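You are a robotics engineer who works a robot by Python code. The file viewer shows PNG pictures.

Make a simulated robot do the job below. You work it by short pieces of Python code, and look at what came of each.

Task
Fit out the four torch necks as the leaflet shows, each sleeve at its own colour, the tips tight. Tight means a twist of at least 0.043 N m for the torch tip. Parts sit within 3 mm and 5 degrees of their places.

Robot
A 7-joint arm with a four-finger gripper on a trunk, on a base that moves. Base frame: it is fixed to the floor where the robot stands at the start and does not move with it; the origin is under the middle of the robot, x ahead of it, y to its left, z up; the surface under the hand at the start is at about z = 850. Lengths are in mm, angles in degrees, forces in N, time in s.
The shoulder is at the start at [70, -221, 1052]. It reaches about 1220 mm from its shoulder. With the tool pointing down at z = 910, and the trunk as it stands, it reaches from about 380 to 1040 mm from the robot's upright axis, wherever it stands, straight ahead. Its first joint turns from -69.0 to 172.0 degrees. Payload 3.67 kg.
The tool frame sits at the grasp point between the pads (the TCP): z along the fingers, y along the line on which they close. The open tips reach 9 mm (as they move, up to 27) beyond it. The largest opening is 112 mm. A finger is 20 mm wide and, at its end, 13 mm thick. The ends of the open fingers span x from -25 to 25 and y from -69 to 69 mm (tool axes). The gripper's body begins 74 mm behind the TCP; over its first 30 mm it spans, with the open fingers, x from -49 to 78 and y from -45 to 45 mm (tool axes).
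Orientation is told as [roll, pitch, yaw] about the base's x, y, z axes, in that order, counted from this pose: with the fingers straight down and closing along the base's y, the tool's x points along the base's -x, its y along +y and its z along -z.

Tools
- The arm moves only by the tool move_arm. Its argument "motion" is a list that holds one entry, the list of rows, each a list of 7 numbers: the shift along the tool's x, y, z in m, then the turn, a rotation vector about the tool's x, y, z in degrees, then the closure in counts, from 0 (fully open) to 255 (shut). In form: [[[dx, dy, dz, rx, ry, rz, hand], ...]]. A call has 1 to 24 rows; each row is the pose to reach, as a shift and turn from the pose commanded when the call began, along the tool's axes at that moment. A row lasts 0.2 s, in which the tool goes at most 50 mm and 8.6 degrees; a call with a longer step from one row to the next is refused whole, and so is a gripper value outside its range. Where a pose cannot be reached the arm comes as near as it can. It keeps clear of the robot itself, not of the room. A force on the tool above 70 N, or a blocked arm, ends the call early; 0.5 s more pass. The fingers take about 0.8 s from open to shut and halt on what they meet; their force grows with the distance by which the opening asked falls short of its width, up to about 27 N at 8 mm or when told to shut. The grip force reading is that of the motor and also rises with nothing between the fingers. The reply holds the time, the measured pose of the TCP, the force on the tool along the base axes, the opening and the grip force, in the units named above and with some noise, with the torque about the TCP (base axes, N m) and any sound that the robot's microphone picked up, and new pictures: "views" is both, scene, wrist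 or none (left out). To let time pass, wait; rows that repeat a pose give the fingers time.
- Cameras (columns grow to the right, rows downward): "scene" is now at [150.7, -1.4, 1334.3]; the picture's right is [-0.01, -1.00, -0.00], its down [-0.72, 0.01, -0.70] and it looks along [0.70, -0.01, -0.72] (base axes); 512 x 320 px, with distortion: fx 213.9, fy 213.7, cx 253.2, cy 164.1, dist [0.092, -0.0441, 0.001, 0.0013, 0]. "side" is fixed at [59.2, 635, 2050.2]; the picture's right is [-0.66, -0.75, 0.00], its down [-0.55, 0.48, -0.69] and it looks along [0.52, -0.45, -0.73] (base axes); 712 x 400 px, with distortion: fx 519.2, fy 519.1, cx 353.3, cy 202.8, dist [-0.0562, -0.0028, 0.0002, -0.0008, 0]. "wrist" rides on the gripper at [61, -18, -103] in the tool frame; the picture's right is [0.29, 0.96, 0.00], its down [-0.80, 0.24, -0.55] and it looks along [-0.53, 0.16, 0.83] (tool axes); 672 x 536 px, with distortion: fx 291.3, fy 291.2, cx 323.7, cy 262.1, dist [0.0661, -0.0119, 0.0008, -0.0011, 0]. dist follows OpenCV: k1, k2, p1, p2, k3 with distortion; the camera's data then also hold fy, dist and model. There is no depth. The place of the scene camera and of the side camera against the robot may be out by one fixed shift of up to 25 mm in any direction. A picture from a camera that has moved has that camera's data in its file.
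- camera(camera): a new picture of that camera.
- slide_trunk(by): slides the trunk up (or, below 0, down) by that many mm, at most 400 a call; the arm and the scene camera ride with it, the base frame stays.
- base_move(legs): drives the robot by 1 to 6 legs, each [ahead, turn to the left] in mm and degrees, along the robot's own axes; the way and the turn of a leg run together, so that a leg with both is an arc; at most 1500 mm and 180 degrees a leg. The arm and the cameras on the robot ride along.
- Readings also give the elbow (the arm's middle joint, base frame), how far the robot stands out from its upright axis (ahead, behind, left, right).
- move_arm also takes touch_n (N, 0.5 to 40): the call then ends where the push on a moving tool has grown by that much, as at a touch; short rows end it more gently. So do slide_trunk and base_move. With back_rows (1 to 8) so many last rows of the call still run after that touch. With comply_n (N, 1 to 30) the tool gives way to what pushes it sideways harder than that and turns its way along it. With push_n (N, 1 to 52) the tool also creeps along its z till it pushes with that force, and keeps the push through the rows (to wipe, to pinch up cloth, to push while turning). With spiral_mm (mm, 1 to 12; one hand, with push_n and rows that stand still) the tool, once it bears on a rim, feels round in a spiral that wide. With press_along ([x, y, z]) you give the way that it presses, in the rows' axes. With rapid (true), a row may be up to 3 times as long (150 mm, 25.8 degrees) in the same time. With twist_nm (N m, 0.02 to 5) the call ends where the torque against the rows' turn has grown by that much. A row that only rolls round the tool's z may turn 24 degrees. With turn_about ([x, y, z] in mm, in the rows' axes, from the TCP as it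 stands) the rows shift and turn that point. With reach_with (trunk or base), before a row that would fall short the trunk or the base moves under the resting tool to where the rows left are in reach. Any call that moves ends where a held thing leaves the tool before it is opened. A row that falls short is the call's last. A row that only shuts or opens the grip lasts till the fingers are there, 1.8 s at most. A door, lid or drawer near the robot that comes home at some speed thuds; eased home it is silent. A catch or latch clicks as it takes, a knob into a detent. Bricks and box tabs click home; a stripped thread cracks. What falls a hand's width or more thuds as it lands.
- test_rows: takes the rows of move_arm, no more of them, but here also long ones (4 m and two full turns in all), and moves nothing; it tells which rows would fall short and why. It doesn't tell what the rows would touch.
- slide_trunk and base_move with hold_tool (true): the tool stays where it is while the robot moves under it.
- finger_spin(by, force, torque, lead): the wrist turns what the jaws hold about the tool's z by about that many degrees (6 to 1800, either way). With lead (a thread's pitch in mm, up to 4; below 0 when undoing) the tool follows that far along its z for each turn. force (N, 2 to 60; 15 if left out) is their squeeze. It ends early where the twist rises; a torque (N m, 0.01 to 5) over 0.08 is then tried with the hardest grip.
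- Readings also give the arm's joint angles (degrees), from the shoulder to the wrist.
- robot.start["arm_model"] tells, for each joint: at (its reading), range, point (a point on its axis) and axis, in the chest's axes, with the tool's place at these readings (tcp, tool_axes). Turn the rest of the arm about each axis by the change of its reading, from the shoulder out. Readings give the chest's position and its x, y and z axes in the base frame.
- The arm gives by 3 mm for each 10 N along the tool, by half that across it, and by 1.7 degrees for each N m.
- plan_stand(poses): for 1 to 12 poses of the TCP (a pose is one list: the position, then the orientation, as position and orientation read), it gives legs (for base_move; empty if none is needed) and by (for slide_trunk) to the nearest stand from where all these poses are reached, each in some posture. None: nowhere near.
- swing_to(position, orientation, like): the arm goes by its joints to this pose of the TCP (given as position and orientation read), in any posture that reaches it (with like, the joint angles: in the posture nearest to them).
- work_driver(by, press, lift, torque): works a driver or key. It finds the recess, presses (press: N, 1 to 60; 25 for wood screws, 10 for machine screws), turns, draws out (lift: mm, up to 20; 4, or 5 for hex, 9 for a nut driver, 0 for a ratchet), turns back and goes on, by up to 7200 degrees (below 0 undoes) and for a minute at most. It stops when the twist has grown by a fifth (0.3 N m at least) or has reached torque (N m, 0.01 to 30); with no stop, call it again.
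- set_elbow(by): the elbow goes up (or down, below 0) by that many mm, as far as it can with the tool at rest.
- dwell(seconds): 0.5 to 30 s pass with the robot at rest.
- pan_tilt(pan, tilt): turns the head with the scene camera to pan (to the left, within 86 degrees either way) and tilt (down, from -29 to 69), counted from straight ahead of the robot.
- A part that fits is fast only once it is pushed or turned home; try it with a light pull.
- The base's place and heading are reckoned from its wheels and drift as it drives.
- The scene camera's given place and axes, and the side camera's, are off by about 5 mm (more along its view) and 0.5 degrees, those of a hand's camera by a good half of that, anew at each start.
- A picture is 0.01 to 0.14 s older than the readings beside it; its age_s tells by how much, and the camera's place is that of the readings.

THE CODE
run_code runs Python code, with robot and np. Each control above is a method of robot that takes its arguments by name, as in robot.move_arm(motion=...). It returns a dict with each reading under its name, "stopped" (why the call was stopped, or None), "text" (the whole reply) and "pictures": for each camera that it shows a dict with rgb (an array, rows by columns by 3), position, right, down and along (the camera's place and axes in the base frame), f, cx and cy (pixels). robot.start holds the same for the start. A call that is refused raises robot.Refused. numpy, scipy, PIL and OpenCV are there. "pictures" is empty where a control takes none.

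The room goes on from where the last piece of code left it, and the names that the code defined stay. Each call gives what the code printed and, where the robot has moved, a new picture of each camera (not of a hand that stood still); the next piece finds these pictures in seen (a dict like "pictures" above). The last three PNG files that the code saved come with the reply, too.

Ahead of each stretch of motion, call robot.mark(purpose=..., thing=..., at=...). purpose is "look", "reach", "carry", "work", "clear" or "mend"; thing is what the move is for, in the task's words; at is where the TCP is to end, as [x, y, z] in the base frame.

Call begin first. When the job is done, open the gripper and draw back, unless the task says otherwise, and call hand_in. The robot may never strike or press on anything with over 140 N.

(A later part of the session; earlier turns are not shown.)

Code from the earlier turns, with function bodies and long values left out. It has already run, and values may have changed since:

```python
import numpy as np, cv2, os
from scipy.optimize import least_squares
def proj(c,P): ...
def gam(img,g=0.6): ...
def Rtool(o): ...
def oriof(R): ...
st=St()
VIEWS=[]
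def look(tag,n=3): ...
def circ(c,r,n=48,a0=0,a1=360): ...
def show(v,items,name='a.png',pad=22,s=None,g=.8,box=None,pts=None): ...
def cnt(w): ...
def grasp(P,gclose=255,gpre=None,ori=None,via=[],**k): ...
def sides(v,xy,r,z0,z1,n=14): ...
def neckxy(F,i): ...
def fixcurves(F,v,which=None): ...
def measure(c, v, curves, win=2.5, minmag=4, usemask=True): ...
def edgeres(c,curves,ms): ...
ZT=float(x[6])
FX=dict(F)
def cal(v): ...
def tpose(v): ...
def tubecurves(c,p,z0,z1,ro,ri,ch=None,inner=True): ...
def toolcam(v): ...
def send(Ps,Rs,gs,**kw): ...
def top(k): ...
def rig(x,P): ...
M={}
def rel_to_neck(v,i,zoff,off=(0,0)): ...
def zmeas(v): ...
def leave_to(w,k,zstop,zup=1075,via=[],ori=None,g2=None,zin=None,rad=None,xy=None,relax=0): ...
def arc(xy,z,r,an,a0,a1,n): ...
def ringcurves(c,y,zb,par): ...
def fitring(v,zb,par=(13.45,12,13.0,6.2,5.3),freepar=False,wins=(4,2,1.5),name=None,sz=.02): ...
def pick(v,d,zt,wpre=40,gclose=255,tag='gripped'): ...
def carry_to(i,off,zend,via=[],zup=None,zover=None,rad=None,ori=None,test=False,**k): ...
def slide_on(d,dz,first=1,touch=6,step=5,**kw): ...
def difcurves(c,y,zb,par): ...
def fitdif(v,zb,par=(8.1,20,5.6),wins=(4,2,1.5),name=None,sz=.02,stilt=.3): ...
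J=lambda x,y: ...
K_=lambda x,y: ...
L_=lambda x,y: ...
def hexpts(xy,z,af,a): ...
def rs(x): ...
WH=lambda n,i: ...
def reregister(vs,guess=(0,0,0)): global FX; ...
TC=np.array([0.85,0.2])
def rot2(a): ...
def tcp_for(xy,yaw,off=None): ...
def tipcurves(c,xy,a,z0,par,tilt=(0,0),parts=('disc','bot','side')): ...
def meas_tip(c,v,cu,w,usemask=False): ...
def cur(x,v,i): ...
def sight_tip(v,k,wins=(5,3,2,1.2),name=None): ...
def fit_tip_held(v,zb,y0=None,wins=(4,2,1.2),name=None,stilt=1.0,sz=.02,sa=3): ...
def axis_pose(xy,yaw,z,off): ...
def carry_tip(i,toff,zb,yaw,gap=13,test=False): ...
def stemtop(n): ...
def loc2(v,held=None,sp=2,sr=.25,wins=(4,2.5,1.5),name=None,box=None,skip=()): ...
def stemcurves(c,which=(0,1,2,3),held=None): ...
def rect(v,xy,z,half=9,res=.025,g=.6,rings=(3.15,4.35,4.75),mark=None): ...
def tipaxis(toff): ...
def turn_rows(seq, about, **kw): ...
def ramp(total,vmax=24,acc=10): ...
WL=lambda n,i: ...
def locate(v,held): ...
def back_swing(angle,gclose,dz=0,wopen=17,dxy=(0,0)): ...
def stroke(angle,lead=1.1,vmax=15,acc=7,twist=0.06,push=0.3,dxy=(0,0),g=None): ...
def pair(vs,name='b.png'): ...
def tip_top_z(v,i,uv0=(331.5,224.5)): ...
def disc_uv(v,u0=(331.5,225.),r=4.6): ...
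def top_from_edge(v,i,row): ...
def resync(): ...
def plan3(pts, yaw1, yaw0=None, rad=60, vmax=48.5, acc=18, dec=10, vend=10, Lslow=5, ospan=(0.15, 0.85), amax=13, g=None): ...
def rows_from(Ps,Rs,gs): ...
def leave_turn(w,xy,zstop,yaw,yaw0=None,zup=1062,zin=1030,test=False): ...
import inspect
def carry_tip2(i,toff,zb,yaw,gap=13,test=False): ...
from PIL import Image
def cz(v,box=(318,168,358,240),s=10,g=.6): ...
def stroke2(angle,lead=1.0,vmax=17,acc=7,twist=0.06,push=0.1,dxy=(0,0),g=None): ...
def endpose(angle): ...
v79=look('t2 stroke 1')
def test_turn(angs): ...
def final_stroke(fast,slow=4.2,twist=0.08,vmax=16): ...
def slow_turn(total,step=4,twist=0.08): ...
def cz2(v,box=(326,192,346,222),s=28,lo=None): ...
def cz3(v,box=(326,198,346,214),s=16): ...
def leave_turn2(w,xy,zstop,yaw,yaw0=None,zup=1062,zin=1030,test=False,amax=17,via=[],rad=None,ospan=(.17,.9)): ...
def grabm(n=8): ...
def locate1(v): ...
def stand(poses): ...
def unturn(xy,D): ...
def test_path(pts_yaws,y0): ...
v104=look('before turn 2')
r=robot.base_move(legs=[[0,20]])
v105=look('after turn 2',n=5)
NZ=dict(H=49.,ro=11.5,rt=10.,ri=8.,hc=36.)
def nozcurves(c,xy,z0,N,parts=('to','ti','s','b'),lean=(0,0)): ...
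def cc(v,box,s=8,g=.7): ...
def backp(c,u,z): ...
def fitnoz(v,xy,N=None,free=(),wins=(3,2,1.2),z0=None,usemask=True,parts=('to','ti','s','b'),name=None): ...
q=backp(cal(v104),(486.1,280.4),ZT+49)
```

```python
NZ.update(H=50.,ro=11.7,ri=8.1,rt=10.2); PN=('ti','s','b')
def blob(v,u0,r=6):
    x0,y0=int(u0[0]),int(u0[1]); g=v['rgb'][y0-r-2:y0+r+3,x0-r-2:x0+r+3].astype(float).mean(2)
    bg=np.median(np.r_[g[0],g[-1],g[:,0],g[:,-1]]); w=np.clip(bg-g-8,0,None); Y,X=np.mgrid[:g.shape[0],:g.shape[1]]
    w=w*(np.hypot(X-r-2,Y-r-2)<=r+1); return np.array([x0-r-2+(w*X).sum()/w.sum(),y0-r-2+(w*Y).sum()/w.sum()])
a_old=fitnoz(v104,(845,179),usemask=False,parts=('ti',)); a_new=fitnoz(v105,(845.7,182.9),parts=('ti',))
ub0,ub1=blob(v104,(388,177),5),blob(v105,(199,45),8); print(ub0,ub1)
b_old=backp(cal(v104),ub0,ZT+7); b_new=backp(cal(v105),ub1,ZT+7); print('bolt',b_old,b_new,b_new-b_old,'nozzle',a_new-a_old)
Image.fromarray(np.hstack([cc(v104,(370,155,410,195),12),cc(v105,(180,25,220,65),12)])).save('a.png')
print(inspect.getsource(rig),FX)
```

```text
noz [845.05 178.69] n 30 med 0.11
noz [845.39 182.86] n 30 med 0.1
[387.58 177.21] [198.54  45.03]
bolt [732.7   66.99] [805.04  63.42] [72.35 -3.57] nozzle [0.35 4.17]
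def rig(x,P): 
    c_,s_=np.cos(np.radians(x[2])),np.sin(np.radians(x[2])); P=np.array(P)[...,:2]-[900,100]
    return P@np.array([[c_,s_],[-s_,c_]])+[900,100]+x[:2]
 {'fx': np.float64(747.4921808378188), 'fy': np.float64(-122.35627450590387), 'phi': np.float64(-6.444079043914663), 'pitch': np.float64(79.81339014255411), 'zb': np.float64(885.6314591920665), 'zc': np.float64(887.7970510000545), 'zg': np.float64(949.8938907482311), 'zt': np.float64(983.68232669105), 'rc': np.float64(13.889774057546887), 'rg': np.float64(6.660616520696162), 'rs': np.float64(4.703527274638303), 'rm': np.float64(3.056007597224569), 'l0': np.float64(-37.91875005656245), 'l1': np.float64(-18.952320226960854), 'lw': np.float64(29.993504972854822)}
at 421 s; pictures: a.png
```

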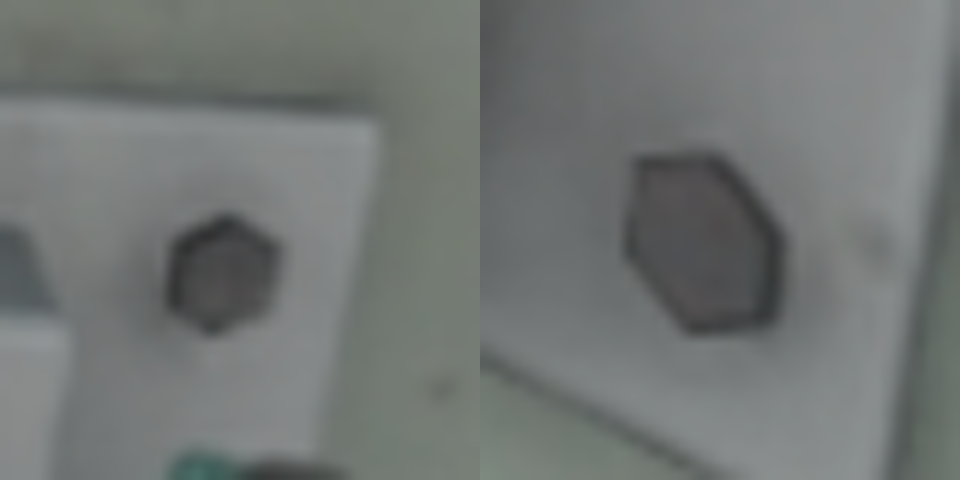

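```python
Image.fromarray(cc(v79,(110,70,150,110),12)).save('a.png')
bo=backp(cal(v79),(128.3,88.6),ZT+7); bn=backp(cal(v105),(198.3,44.9),ZT+7); print(bo,bn,bn-bo)
# plate corner too
print(backp(cal(v79),(109,65.5),ZT+4),backp(cal(v105),(213.5,69.5),ZT+4))
```

```text
[803.98  60.33] [805.02  63.23] [1.04 2.9 ]
[818.51  68.43] [818.43  75.66]
at 421 s; pictures: a.png
```

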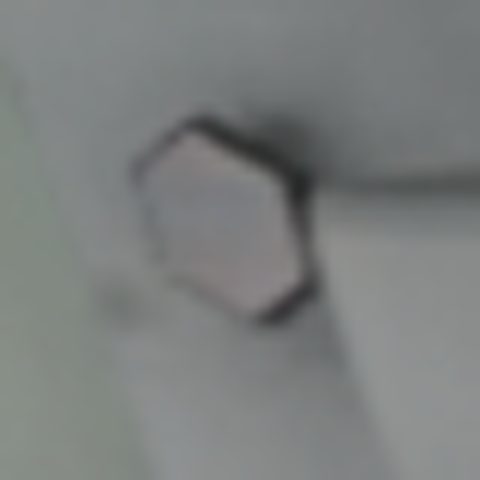

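```python
FXold=dict(FX); X=np.array([0,0,0.33]); X[:2]=np.array([845.39,182.86])-rig(X,[845.05,178.69])
FX=dict(FX); FX['fx'],FX['fy']=rig(X,[FXold['fx'],FXold['fy']]); FX['phi']+=X[2]
for k in M: M[k]=rig(X,M[k])
M['n2']=fitnoz(v105,(845.7,182.9),parts=PN)[:2]; M['n1']=fitnoz(v105,(844.5,404.4),parts=PN)[:2]
q=backp(cal(v105),(283,213),ZT+50); M['n3']=fitnoz(v105,q,parts=('ti','b'),usemask=False,name='a.png')[:2]; print(q,M['n3'],M['n4'])
p,R=tpose(v105); print(p,oriof(R),st.P)
st.P=0.5*(st.P+p); st.R=Rtool([-0.05,-0.05,0.65])
P=np.r_[M['n2']-TC+(st.P-p)[:2],888.]; print(P)
robot.mark(purpose='reach',thing='nozzle',at=[float(x) for x in P])
r=grasp(P,255,cnt(44),ori=[0,0,0],via=[(P[0],P[1],960)],vmax=40,dec=8)
v106=look('n2 gripped'); zg=zmeas(v106); print(zg,tpose(v106)[0])
```

```text
noz [845.39 182.81] n 58 med 0.11
noz [844.55 404.57] n 64 med 0.1
noz [912.86 163.87] n 36 med 0.1
[911.45 164.55] [912.86 163.87] [1185.54  313.71]
[ 844.89  186.02 1067.03] [ 0.03 -0.1   0.77] [ 846.4  184.9 1066.8]
[845.3  182.05 888.  ]
t 424.5 pos [845.7, 183.2, 887.7] ori [-0.1, 0.2, 0.3] F [0.5, -0.1, -0.9] T [-0.02, -0.01, 0.03] w 21.7 ff 26.5 stop None
   cmd [845.3  182.05 888.  ] [0. 0. 0.] q [141.7, 9.0, 9.4, 118.4, -28.9, -27.5, 15.5] elbow [601.1, 135.3, 1521.6]
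   >> mean force: [0.08, 0.05, 0.23]
   >> joints allow a turn about the tool's z of: [140.0, -220.0]
887.7656565703 [845.92 182.07 887.83]
at 425 s; pictures: scene, wrist, side, a.png
```

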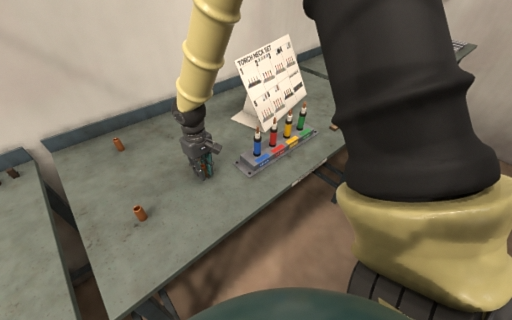

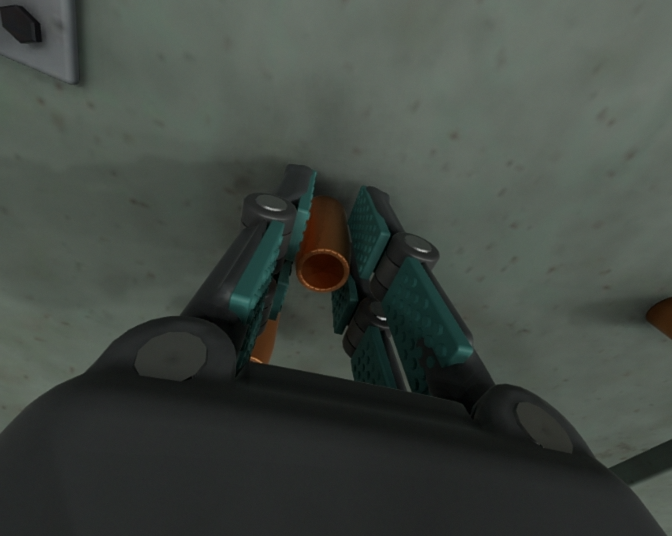

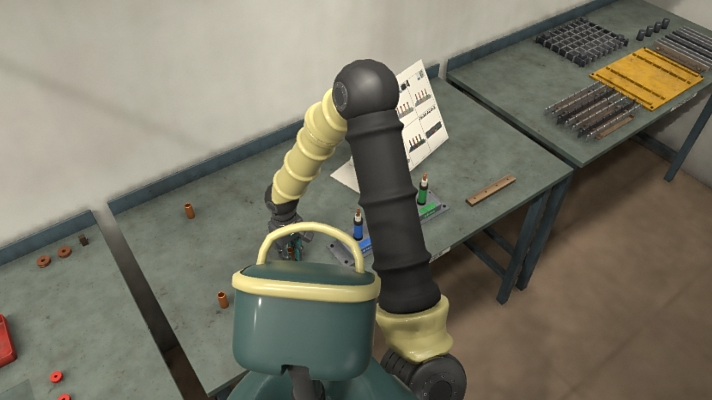

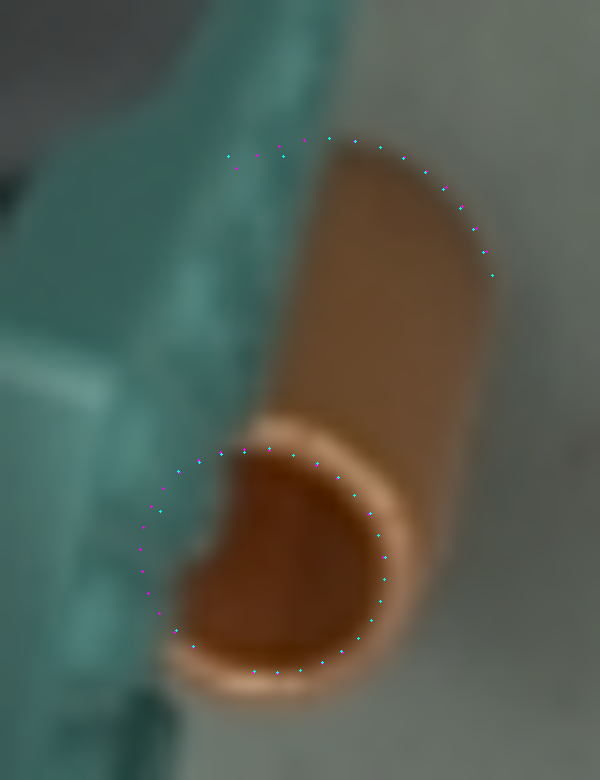

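```python
def fitnozheld(v,zb,wins=(4,2,1.2),name=None,sz=.3,sl=.6):
    c=toolcam(v); y=np.r_[TC,0,0,0.]
    def cur(y):
        xy=y[:2]; top=xy+y[2:4]; z0=zb+y[4]; dd=c['position'][:2]-xy; an=np.degrees(np.arctan2(dd[1],dd[0]))
        out=[('ti',0,*arc(top,z0+NZ['H'],NZ['ri'],an,-180,180,36),(1,.5,.2)),('b',0,*arc(xy,z0+.3,NZ['ro'],an,-35,70,18),None)]
        return out
    for w in wins:
        ms=measure(c,v,cur(y),w,usemask=False,minmag=1.5)
        s=least_squares(lambda y:np.r_[edgeres(c,cur(y),ms)/.3,y[2:4]/sl,y[4]/sz],y,loss='cauchy'); y=s.x
    if name: show(c|{'rgb':v['rgb']},[q[2] for q in cur(y)],name,pts=np.concatenate([m[1] for m in ms if m]),g=.55,pad=12)
    print('bottom',y[:2].round(2),'top',(y[:2]+y[2:4]).round(2),'dz',round(y[4],2),'n',len(s.fun)-3,'med',round(float(np.median(np.abs(s.fun))*.3),2)); return y
zb=ZT-zg; y=fitnozheld(v106,zb,name='a.png'); noff=y[:2]
OFFCMD=np.array([0.5,0.3,0])
zend=1007.5+6-zb; print(zb,zend)
carry_to(3,noff,zend,zup=1085,zover=zend+30,via=[],rad=[130,30],test=True)
```

```text
bottom [0.63 0.03] top [ 0.24 -0.2 ] dz 1.1 n 47 med 0.1
-37.47739628323791 1050.9773962832378
[[ 845.3   182.05  902.76]
 [ 845.3   182.05  935.61]
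 [ 844.92  180.59  981.19]
 [ 841.83  168.75 1025.44]
 [ 834.53  140.77 1060.75]
 [ 823.96  100.26 1079.3 ]
 [ 812.4    55.94 1083.79]
 [ 800.75   11.3  1083.37]
 [ 789.11  -33.34 1082.94]
 [ 777.46  -77.98 1082.51]
 [ 765.82 -122.62 1082.08]
 [ 755.09 -163.74 1081.69]
 [ 746.41 -197.   1081.37]
 [ 739.84 -222.19 1079.3 ]
 [ 736.42 -235.32 1068.12]
 [ 735.74 -237.9  1058.14]
 [ 735.69 -238.11 1050.98]]
every row is in reach
at 425 s; pictures: scene, wrist, side, a.png
```

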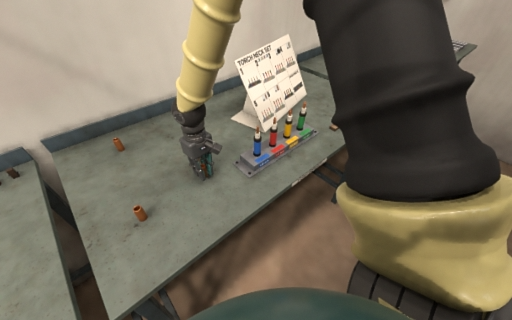

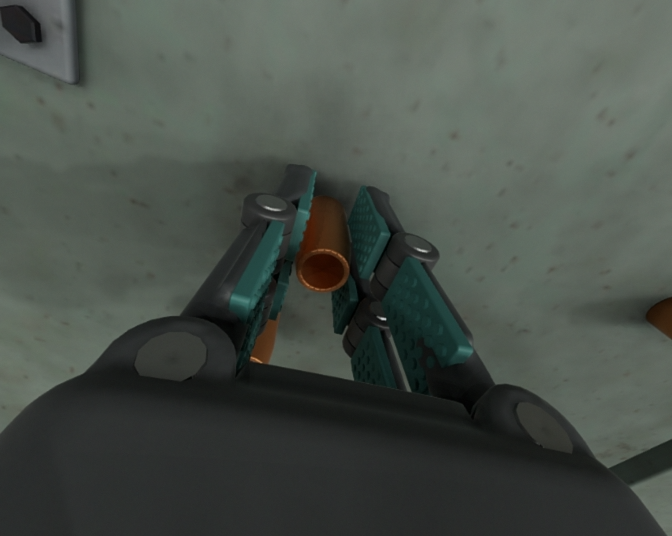

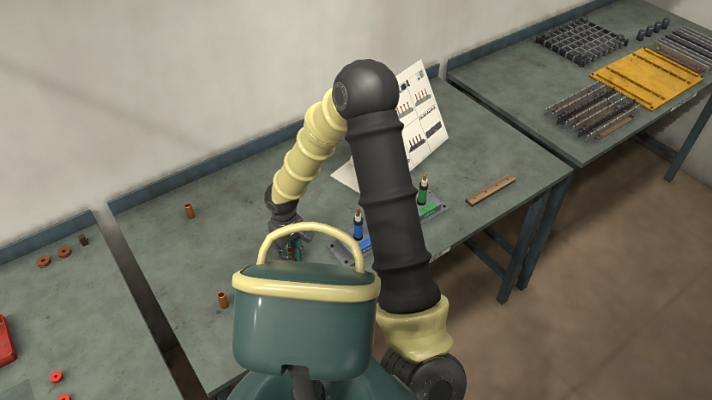

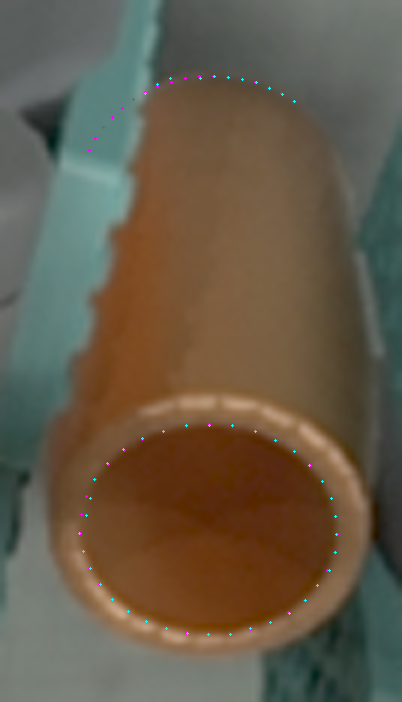

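```python
noff=np.array([0.85,0.05])
robot.mark(purpose='carry',thing='nozzle',at=[float(x) for x in np.r_[neckxy(FX,3)-noff,zend]])
r=carry_to(3,noff,zend,zup=1076,zover=zend+24,via=[],rad=[130,26])
v107=look('n2 over green',n=4)
y=fitnozheld(v107,zb,sz=.05)
locate1(v107); d,tip=rel_to_neck(v107,3,-zb,noff)
c=cal(v107); show(c,[q[2] for q in fixcurves(FX,c,WL)]+[circ(np.r_[neckxy(FX,i),1007.5],2.4,10) for i in range(4)]+[circ(np.r_[neckxy(FX,i),982],8.1,20) for i in range(4)],'a.png',box=(230,60,672,330),s=3)
```

```text
t 428.2 pos [735.3, -237.6, 1050.6] ori [0.0, 0.1, 0.2] F [-0.1, 0.2, -1.1] T [0.01, 0.0, -0.01] w 21.7 ff 26.8 stop None
   cmd [ 735.47 -238.13 1050.98] [0. 0. 0.] q [164.2, 40.8, -14.1, 99.3, -39.9, -58.1, -17.7] elbow [341.9, -89.8, 1503.7]
   >> joints allow a turn about the tool's z of: [270.0, -170.0]
bottom [1.11 0.22] top [1.   0.09] dz 0.02 n 47 med 0.14
loc n 63 med 0.1 d [ 1.87 -0.78  0.1  -0.   -0.   -0.  ] tool [ 734.81 -237.35 1051.42] [0.16 0.03 0.27] tool-cmd [-0.66  0.78  0.44]
part end at [ 735.64 -237.19 1013.94] needs [ 1.18 -0.59]
at 428 s; pictures: scene, wrist, side, a.png
```

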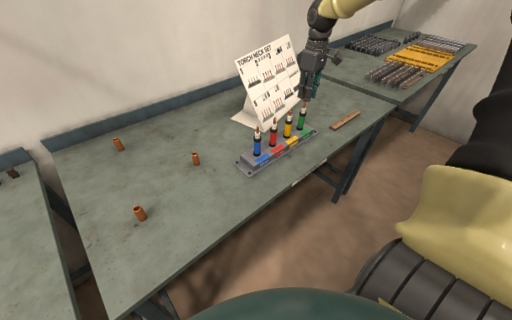

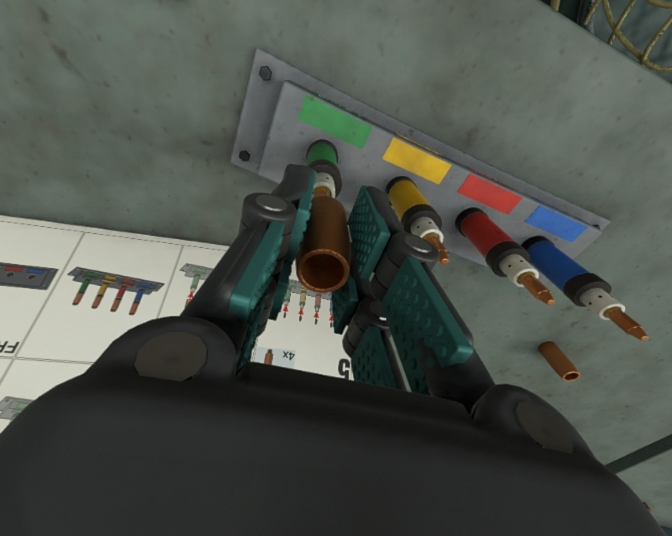

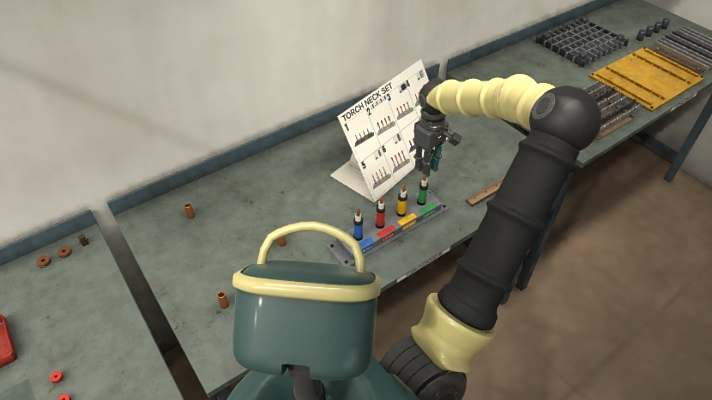

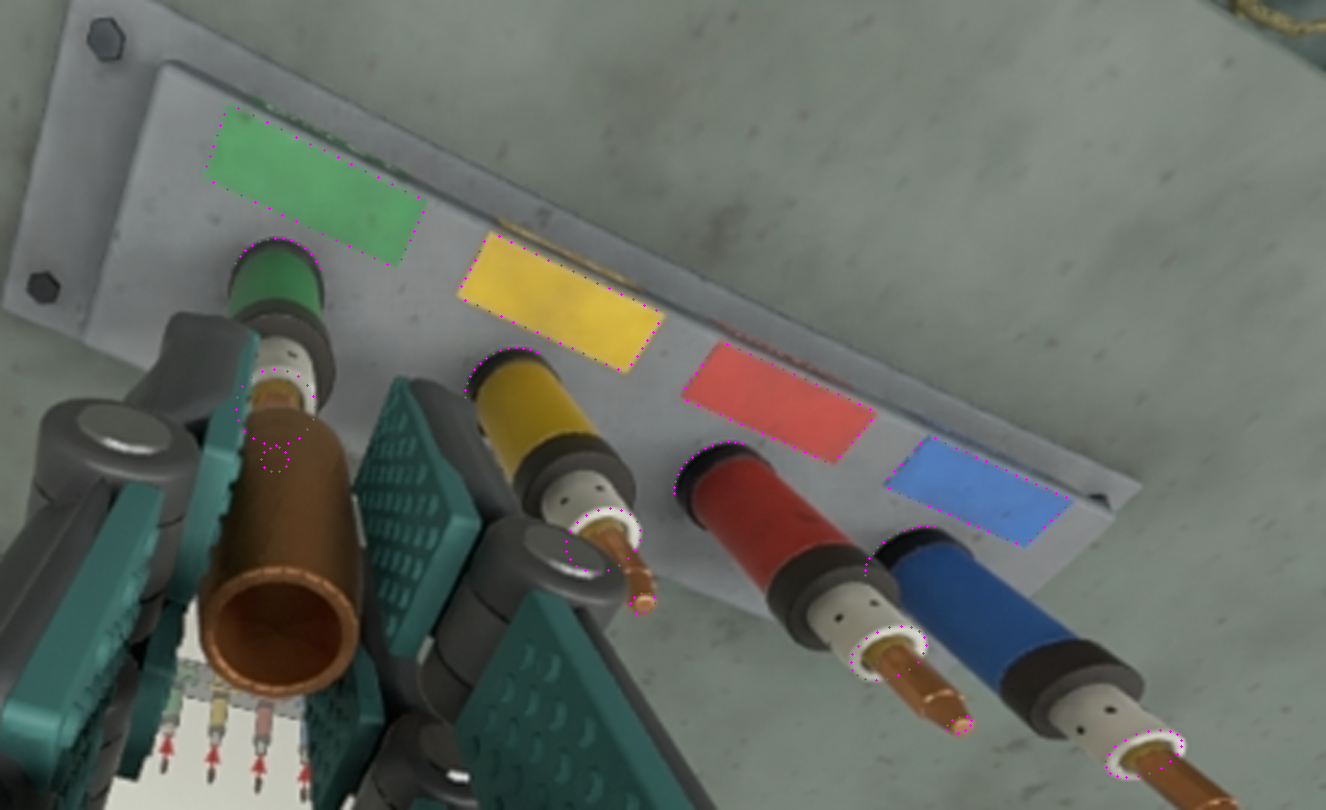

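```python
d=np.array([0.75,-0.65])
robot.mark(purpose='carry',thing='nozzle',at=[float(st.P[0]+d[0]),float(st.P[1]+d[1]),float(962-zb)])
r=slide_on(d,56,first=3,touch=6,step=5)
v108=look('n2 touched',n=4)
y=fitnozheld(v108,zb,sz=.3)
locate1(v108); d2,tip=rel_to_neck(v108,3,-zb,y[:2])
Image.fromarray(cc(v108,(280,130,380,310),5)).save('a.png')
```

```text
t 431.0 pos [737.3, -237.9, 1009.1] ori [-0.1, 0.1, 0.2] F [0.0, -0.3, -4.3] T [-0.03, -0.02, 0.04] w 21.7 ff 26.6 stop stopped in row 12: the force on the tool changed by as much as was asked; the commanded pose now lies on the row's line, as far along as the tool got
   cmd [ 736.22 -238.78 1009.1 ] [0. 0. 0.] q [161.3, 42.0, -14.1, 100.2, -41.4, -54.4, -16.7] elbow [353.0, -101.4, 1488.3]
   >> joints allow a turn about the tool's z of: [270.0, -170.0]
   >> stopped in row 12: the force on the tool changed by as much as was asked; the commanded pose now lies on the row's line, as far along as the tool got
bottom [ 0.08 -0.22] top [ 0.42 -0.14] dz 0.85 n 48 med 0.11
loc n 198 med 0.1 d [ 1.7  -0.13 -0.62 -0.01 -0.    0.16] tool [ 735.62 -237.96 1010.25] [0.   0.01 0.28] tool-cmd [-0.6   0.82  1.15]
part end at [ 735.69 -238.17  972.77] needs [1.13 0.39]
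at 431 s; pictures: scene, wrist, side, a.png
```

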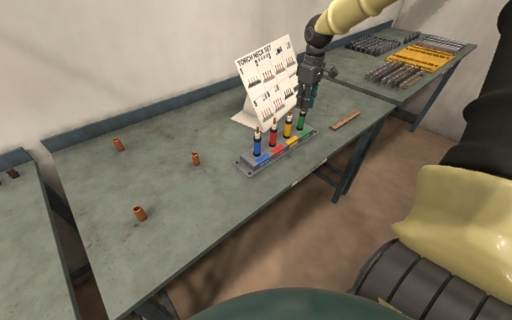

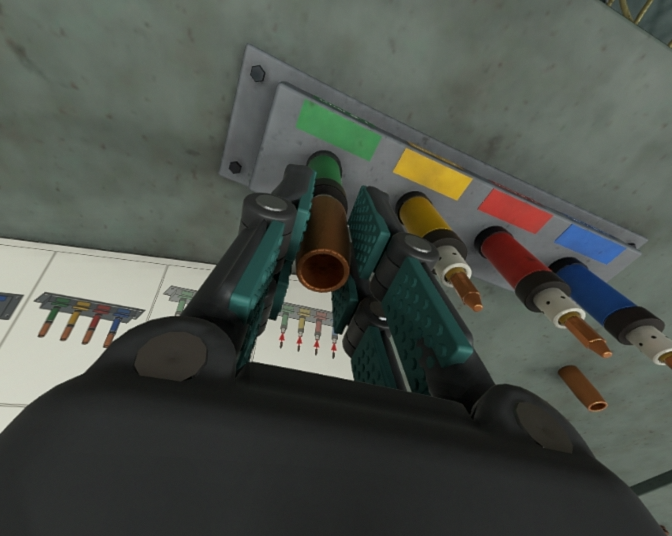

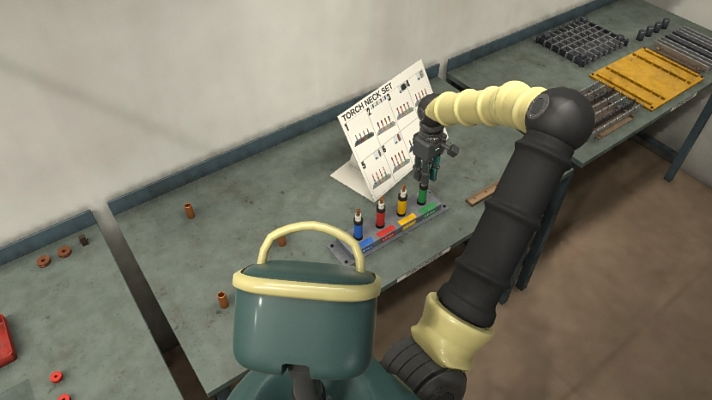

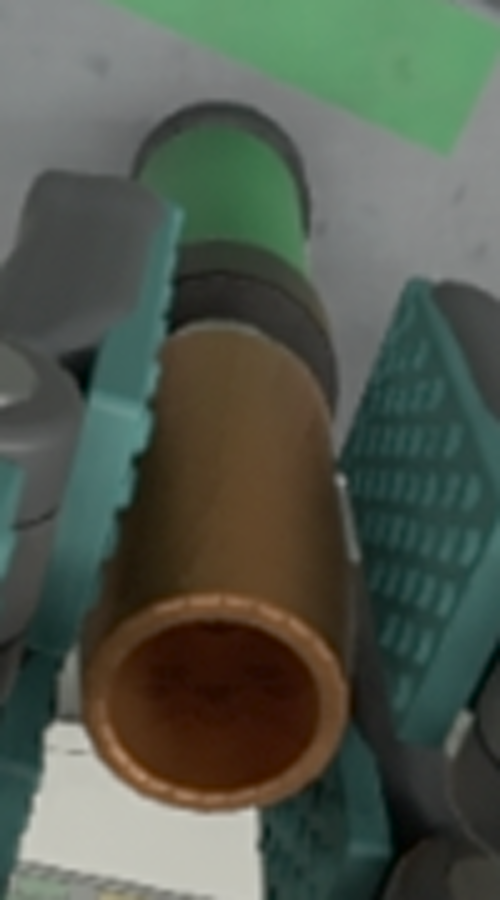

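```python
robot.mark(purpose='work',thing='nozzle',at=[float(st.P[0]),float(st.P[1]),float(962-zb)])
r=slide_on((0,0),19,first=2.5,touch=22,step=2.5)
v109=look('n2 pushed',n=4)
y=fitnozheld(v109,zb,sz=1.5,name='b.png')
locate1(v109); d2,tip=rel_to_neck(v109,3,-zb,noff)
Image.fromarray(np.hstack([cc(v109,(280,130,380,310),5),cc(v108,(280,130,380,310),5)])).save('a.png')
```

```text
t 432.9 pos [736.7, -238.0, 1000.4] ori [0.0, 0.1, 0.3] F [-1.9, 0.9, 9.4] T [0.04, 0.08, -0.01] w 21.7 ff 26.4 stop None
   cmd [ 736.22 -238.78  990.1 ] [0. 0. 0.] q [160.3, 42.1, -14.1, 100.4, -41.5, -53.2, -16.6] elbow [363.7, -98.6, 1488.6]
   >> joints allow a turn about the tool's z of: [270.0, -170.0]
   >> heard: snap
bottom [ 0.32 -0.04] top [ 0.39 -0.25] dz 0.93 n 48 med 0.11
loc n 195 med 0.1 d [ 1.3  -0.01  0.   -0.    0.04  0.06] tool [ 735.76 -237.05  999.53] [-0.1  -0.05  0.31] tool-cmd [-0.45  1.73  9.43]
part end at [ 736.65 -237.06  962.05] needs [ 0.17 -0.72]
at 433 s; pictures: scene, wrist, side, b.png, a.png
```

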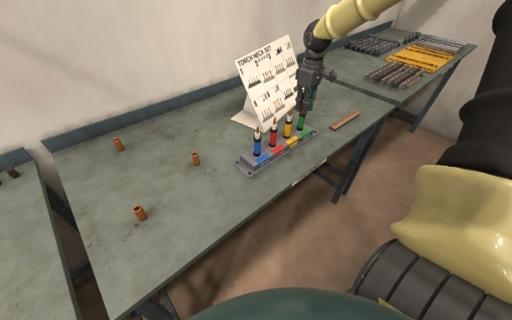

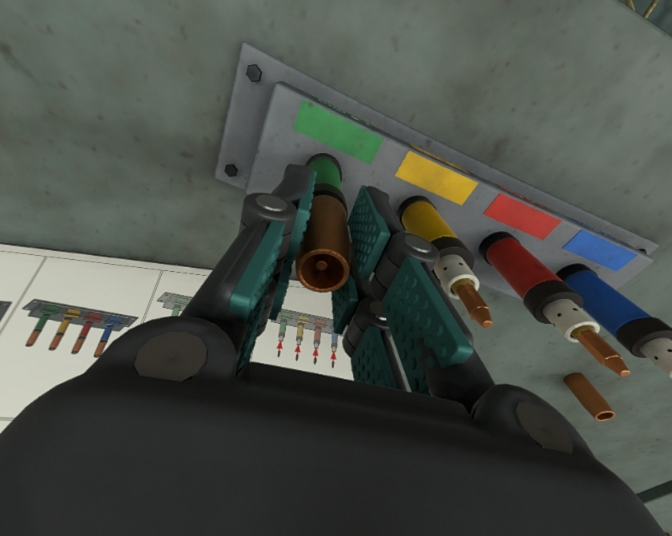

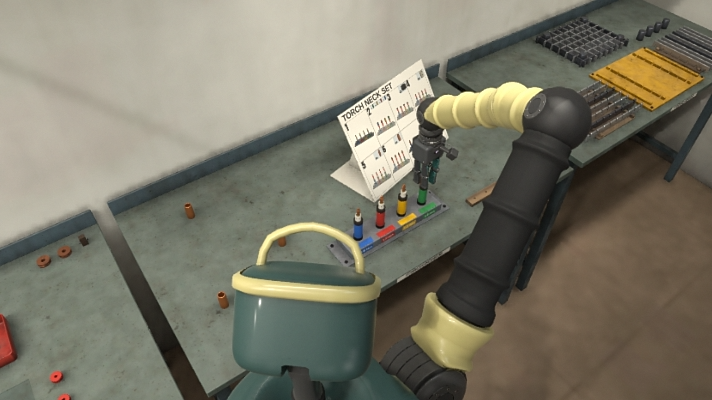

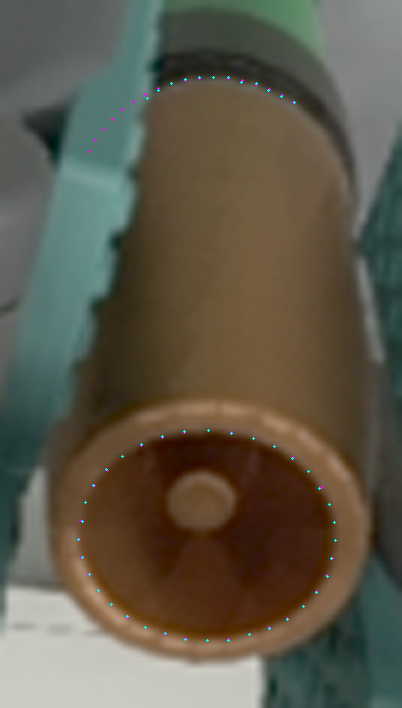

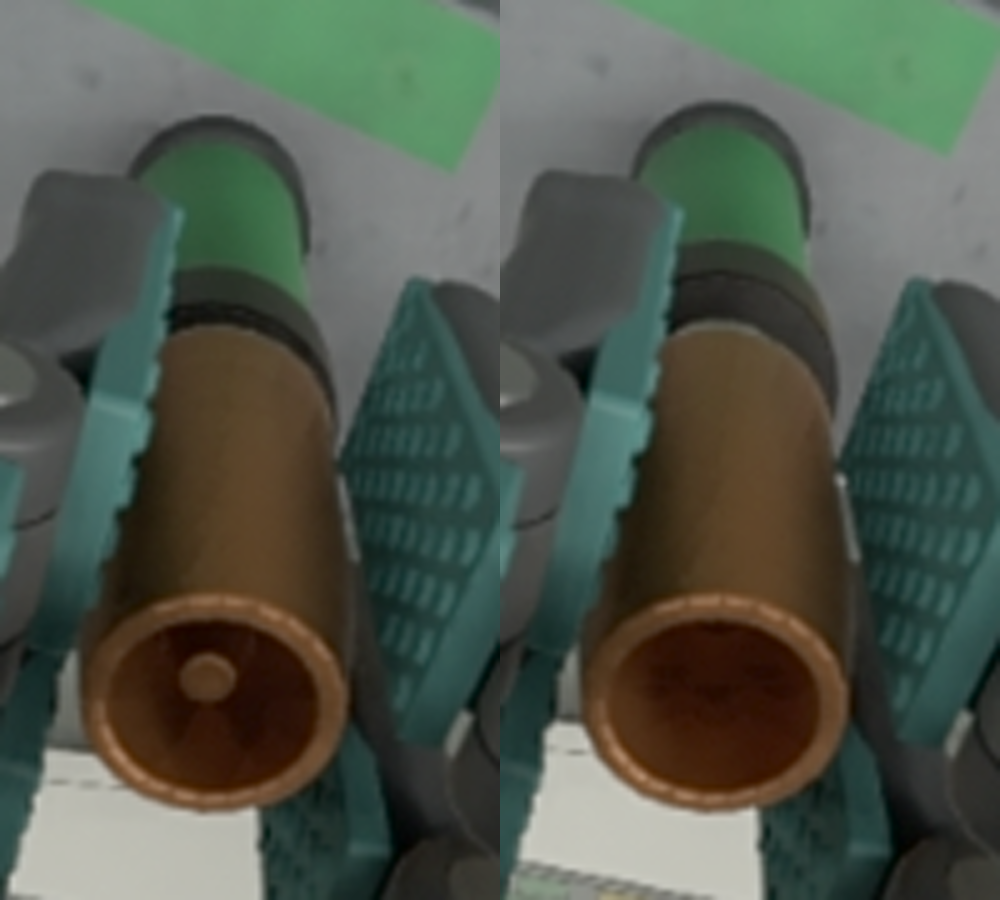

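```python
P0=st.P.copy(); robot.mark(purpose='work',thing='nozzle',at=[float(P0[0]),float(P0[1]),1001.])
Ps=[P0+[0,0,z] for z in (5,9,11,11,11)]
r=send(Ps,[st.R]*5,[st.g]*5)
v110=look('n2 pull',n=4)
y=fitnozheld(v110,zb,sz=1.5)
locate1(v110); d2,tip=rel_to_neck(v110,3,-zb,noff)
Image.fromarray(np.hstack([cc(v110,(280,130,380,310),5),cc(v109,(280,130,380,310),5)])).save('a.png')
```

```text
t 434.2 pos [737.3, -237.9, 999.5] ori [0.2, 0.1, 0.3] F [0.0, 1.2, -11.6] T [0.03, 0.04, 0.03] w 21.7 ff 26.7 stop None
   cmd [ 736.22 -238.78 1001.1 ] [0. 0. 0.] q [160.6, 42.0, -14.3, 100.5, -41.2, -53.4, -16.8] elbow [362.0, -100.7, 1487.9]
   >> mean force: [0.09, 1.85, -12.62]
   >> joints allow a turn about the tool's z of: [270.0, -170.0]
bottom [ 0.36 -0.08] top [ 0.45 -0.22] dz 0.83 n 48 med 0.1
loc n 195 med 0.1 d [ 1.19 -1.22  0.05  0.01 -0.01  0.21] tool [ 735.8  -237.35 1000.22] [0.18 0.04 0.3 ] tool-cmd [-0.42  1.43 -0.88]
part end at [ 736.62 -237.18  962.75] needs [ 0.19 -0.6 ]
at 434 s; pictures: scene, wrist, side, a.png
```

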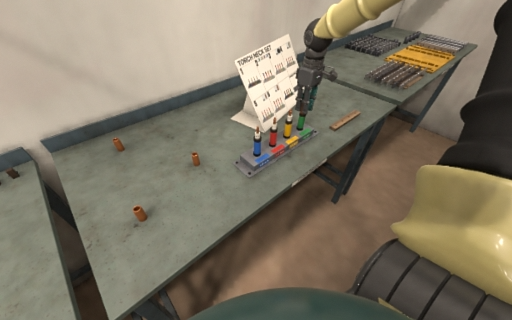

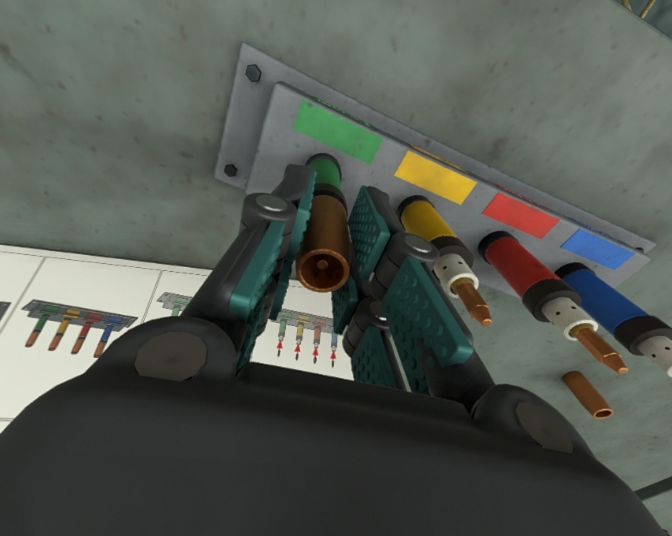

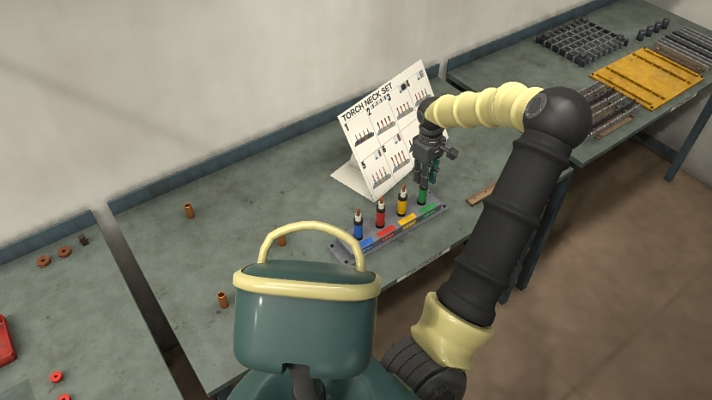

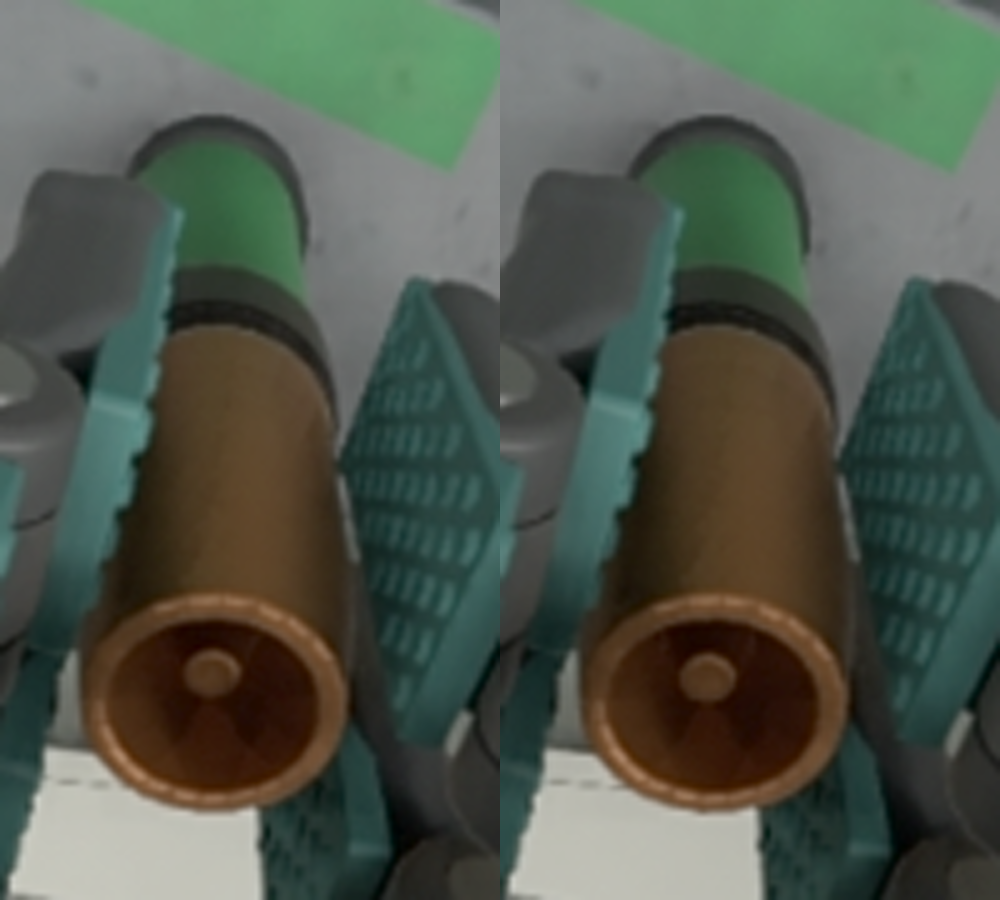

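```python
st.P[2]+=4.7
xy=M['n3']-TC-np.array([-0.3,1.0])
robot.mark(purpose='reach',thing='nozzle',at=[float(xy[0]),float(xy[1]),950.])
r=leave_to(40,'n3',950,zup=1072,zin=1040,rad=[28,80],xy=xy)
v111=look('above n3',n=4)
def sightn(v,k,name=None):
    y=fitnoz(v,M[k],wins=(8,4,2,1.2),parts=('ti','b'),usemask=False,name=name); p,R=tpose(v); d=y[:2]-TC-p[:2]; print(k,'moved',y[:2]-M[k],'needs',d,'tool',p); M[k]=y[:2].copy(); return d
d=sightn(v111,'n3','a.png')
```

```text
t 439.9 pos [913.0, 163.5, 947.7] ori [0.0, 0.1, 0.3] F [0.7, -0.6, 0.3] T [0.0, 0.02, 0.05] w 39.6 ff 0.0 stop None
   cmd [912.31 162.67 950.  ] [0. 0. 0.] q [142.3, 11.8, 12.1, 108.3, -27.2, -38.9, 11.9] elbow [589.6, 109.8, 1523.8]
   >> joints allow a turn about the tool's z of: [140.0, -210.0]
noz [914.69 163.28] n 40 med 0.17
n3 moved [ 1.83 -0.59] needs [0.76 0.16] tool [913.08 162.92 949.53]
at 440 s; pictures: scene, wrist, side, a.png
```

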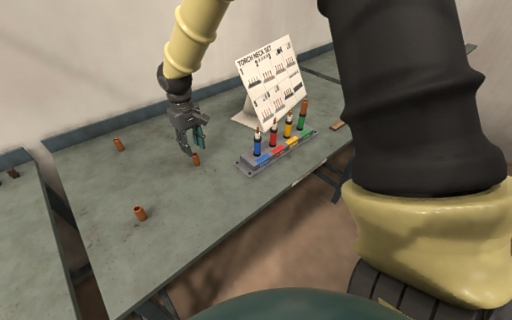

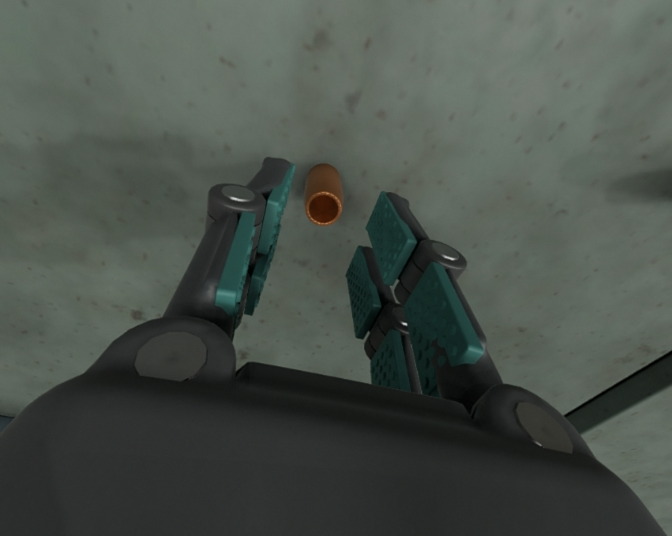

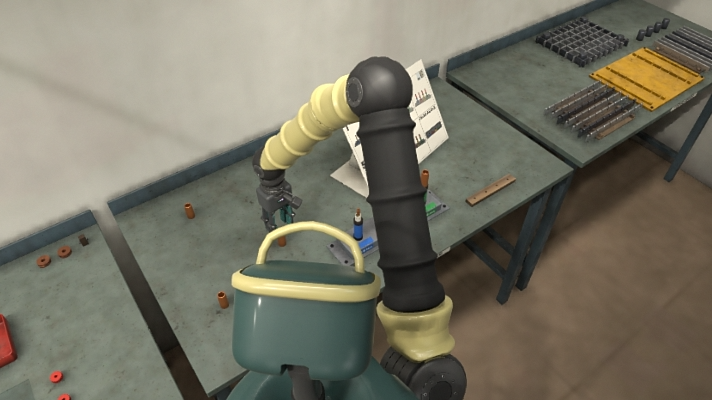

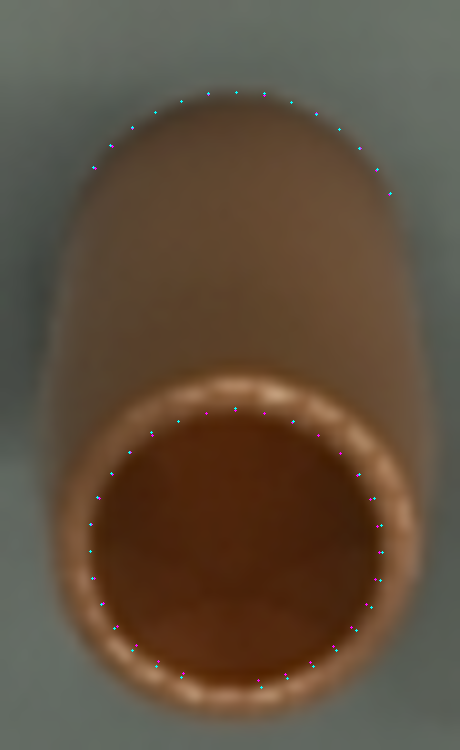

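```python
def get_noz(v,d,tag):
    P=[st.P[0]+d[0],st.P[1]+d[1],st.P[2]+(888-zmeas(v))]
    robot.mark(purpose='reach',thing='nozzle',at=[float(x) for x in P])
    r=grasp(P,255,cnt(40)); vv=look(tag,n=4); zb=ZT-zmeas(vv)
    y=fitnozheld(vv,zb,sz=.05); y2=fitnozheld(vv,zb,sz=1.5); print('zb',zb,'w',r['grip_width'])
    assert not r['stopped'] and 20.5<r['grip_width']<23 and np.linalg.norm(y[:2]-TC)<2.5 and np.linalg.norm(y[2:4])<1.2
    return vv,zb,y[:2]
def bring_noz(i,zb,noff,tag,via=[],rad=None,zup=1076):
    zend=1007.5+6-zb
    robot.mark(purpose='carry',thing='nozzle',at=[float(x) for x in np.r_[neckxy(FX,i)-noff,zend]])
    r=carry_to(i,noff,zend,zup=zup,zover=zend+24,via=via,rad=rad or [130]+[130]*len(via)+[26])
    v=look(tag,n=4); y=fitnozheld(v,zb,sz=.05); locate1(v); d,tip=rel_to_neck(v,i,-zb,y[:2])
    c=cal(v); show(c,[q[2] for q in fixcurves(FX,c,WL)]+[circ(np.r_[neckxy(FX,i),1007.5],2.4,10) for i in range(4)]+[circ(np.r_[neckxy(FX,i),982],8.1,20) for i in range(4)],'a.png',box=(150,60,600,330),s=3)
    return v,d,y[:2]
v112,zb,noff=get_noz(v111,d,'n3 gripped')
OFFCMD=np.array([-0.3,0.8,0])
v113,d,noff=bring_noz(2,zb,noff,'n3 over yellow')
```

```text
t 441.7 pos [914.1, 162.8, 887.3] ori [0.1, 0.1, 0.2] F [0.6, 0.5, 0.1] T [0.05, -0.01, -0.01] w 22.1 ff 26.8 stop None
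   cmd [913.07 162.84 889.38] [0. 0. 0.] q [137.2, 10.3, 10.9, 108.2, -27.8, -33.3, 12.4] elbow [627.8, 114.5, 1493.0]
   >> mean force: [-0.13, 0.28, 0.37]
   >> joints allow a turn about the tool's z of: [150.0, -210.0]
bottom [0.94 0.05] top [0.68 0.29] dz 0.01 n 48 med 0.1
bottom [0.83 0.01] top [0.46 0.22] dz 0.35 n 48 med 0.09
zb -37.22712396943075 w 22.1
t 445.2 pos [747.9, -160.6, 1049.8] ori [0.0, 0.2, 0.2] F [0.4, 0.8, -1.0] T [0.0, 0.01, 0.0] w 22.1 ff 26.9 stop None
   cmd [ 744.67 -159.27 1050.73] [0. 0. 0.] q [164.5, 36.4, -11.7, 106.9, -38.7, -54.2, -11.3] elbow [354.8, -58.5, 1528.2]
   >> joints allow a turn about the tool's z of: [260.0, -180.0]
bottom [1.05 0.15] top [0.72 0.33] dz 0.01 n 48 med 0.1
loc n 208 med 0.1 d [ 0.98  0.25 -0.04 -0.01 -0.03  0.08] tool [ 744.62 -158.85 1049.29] [0.02 0.19 0.27] tool-cmd [-0.05  0.42 -1.44]
part end at [ 745.55 -158.68 1012.06] needs [-0.24  0.26]
at 445 s; pictures: scene, wrist, side, a.png
```

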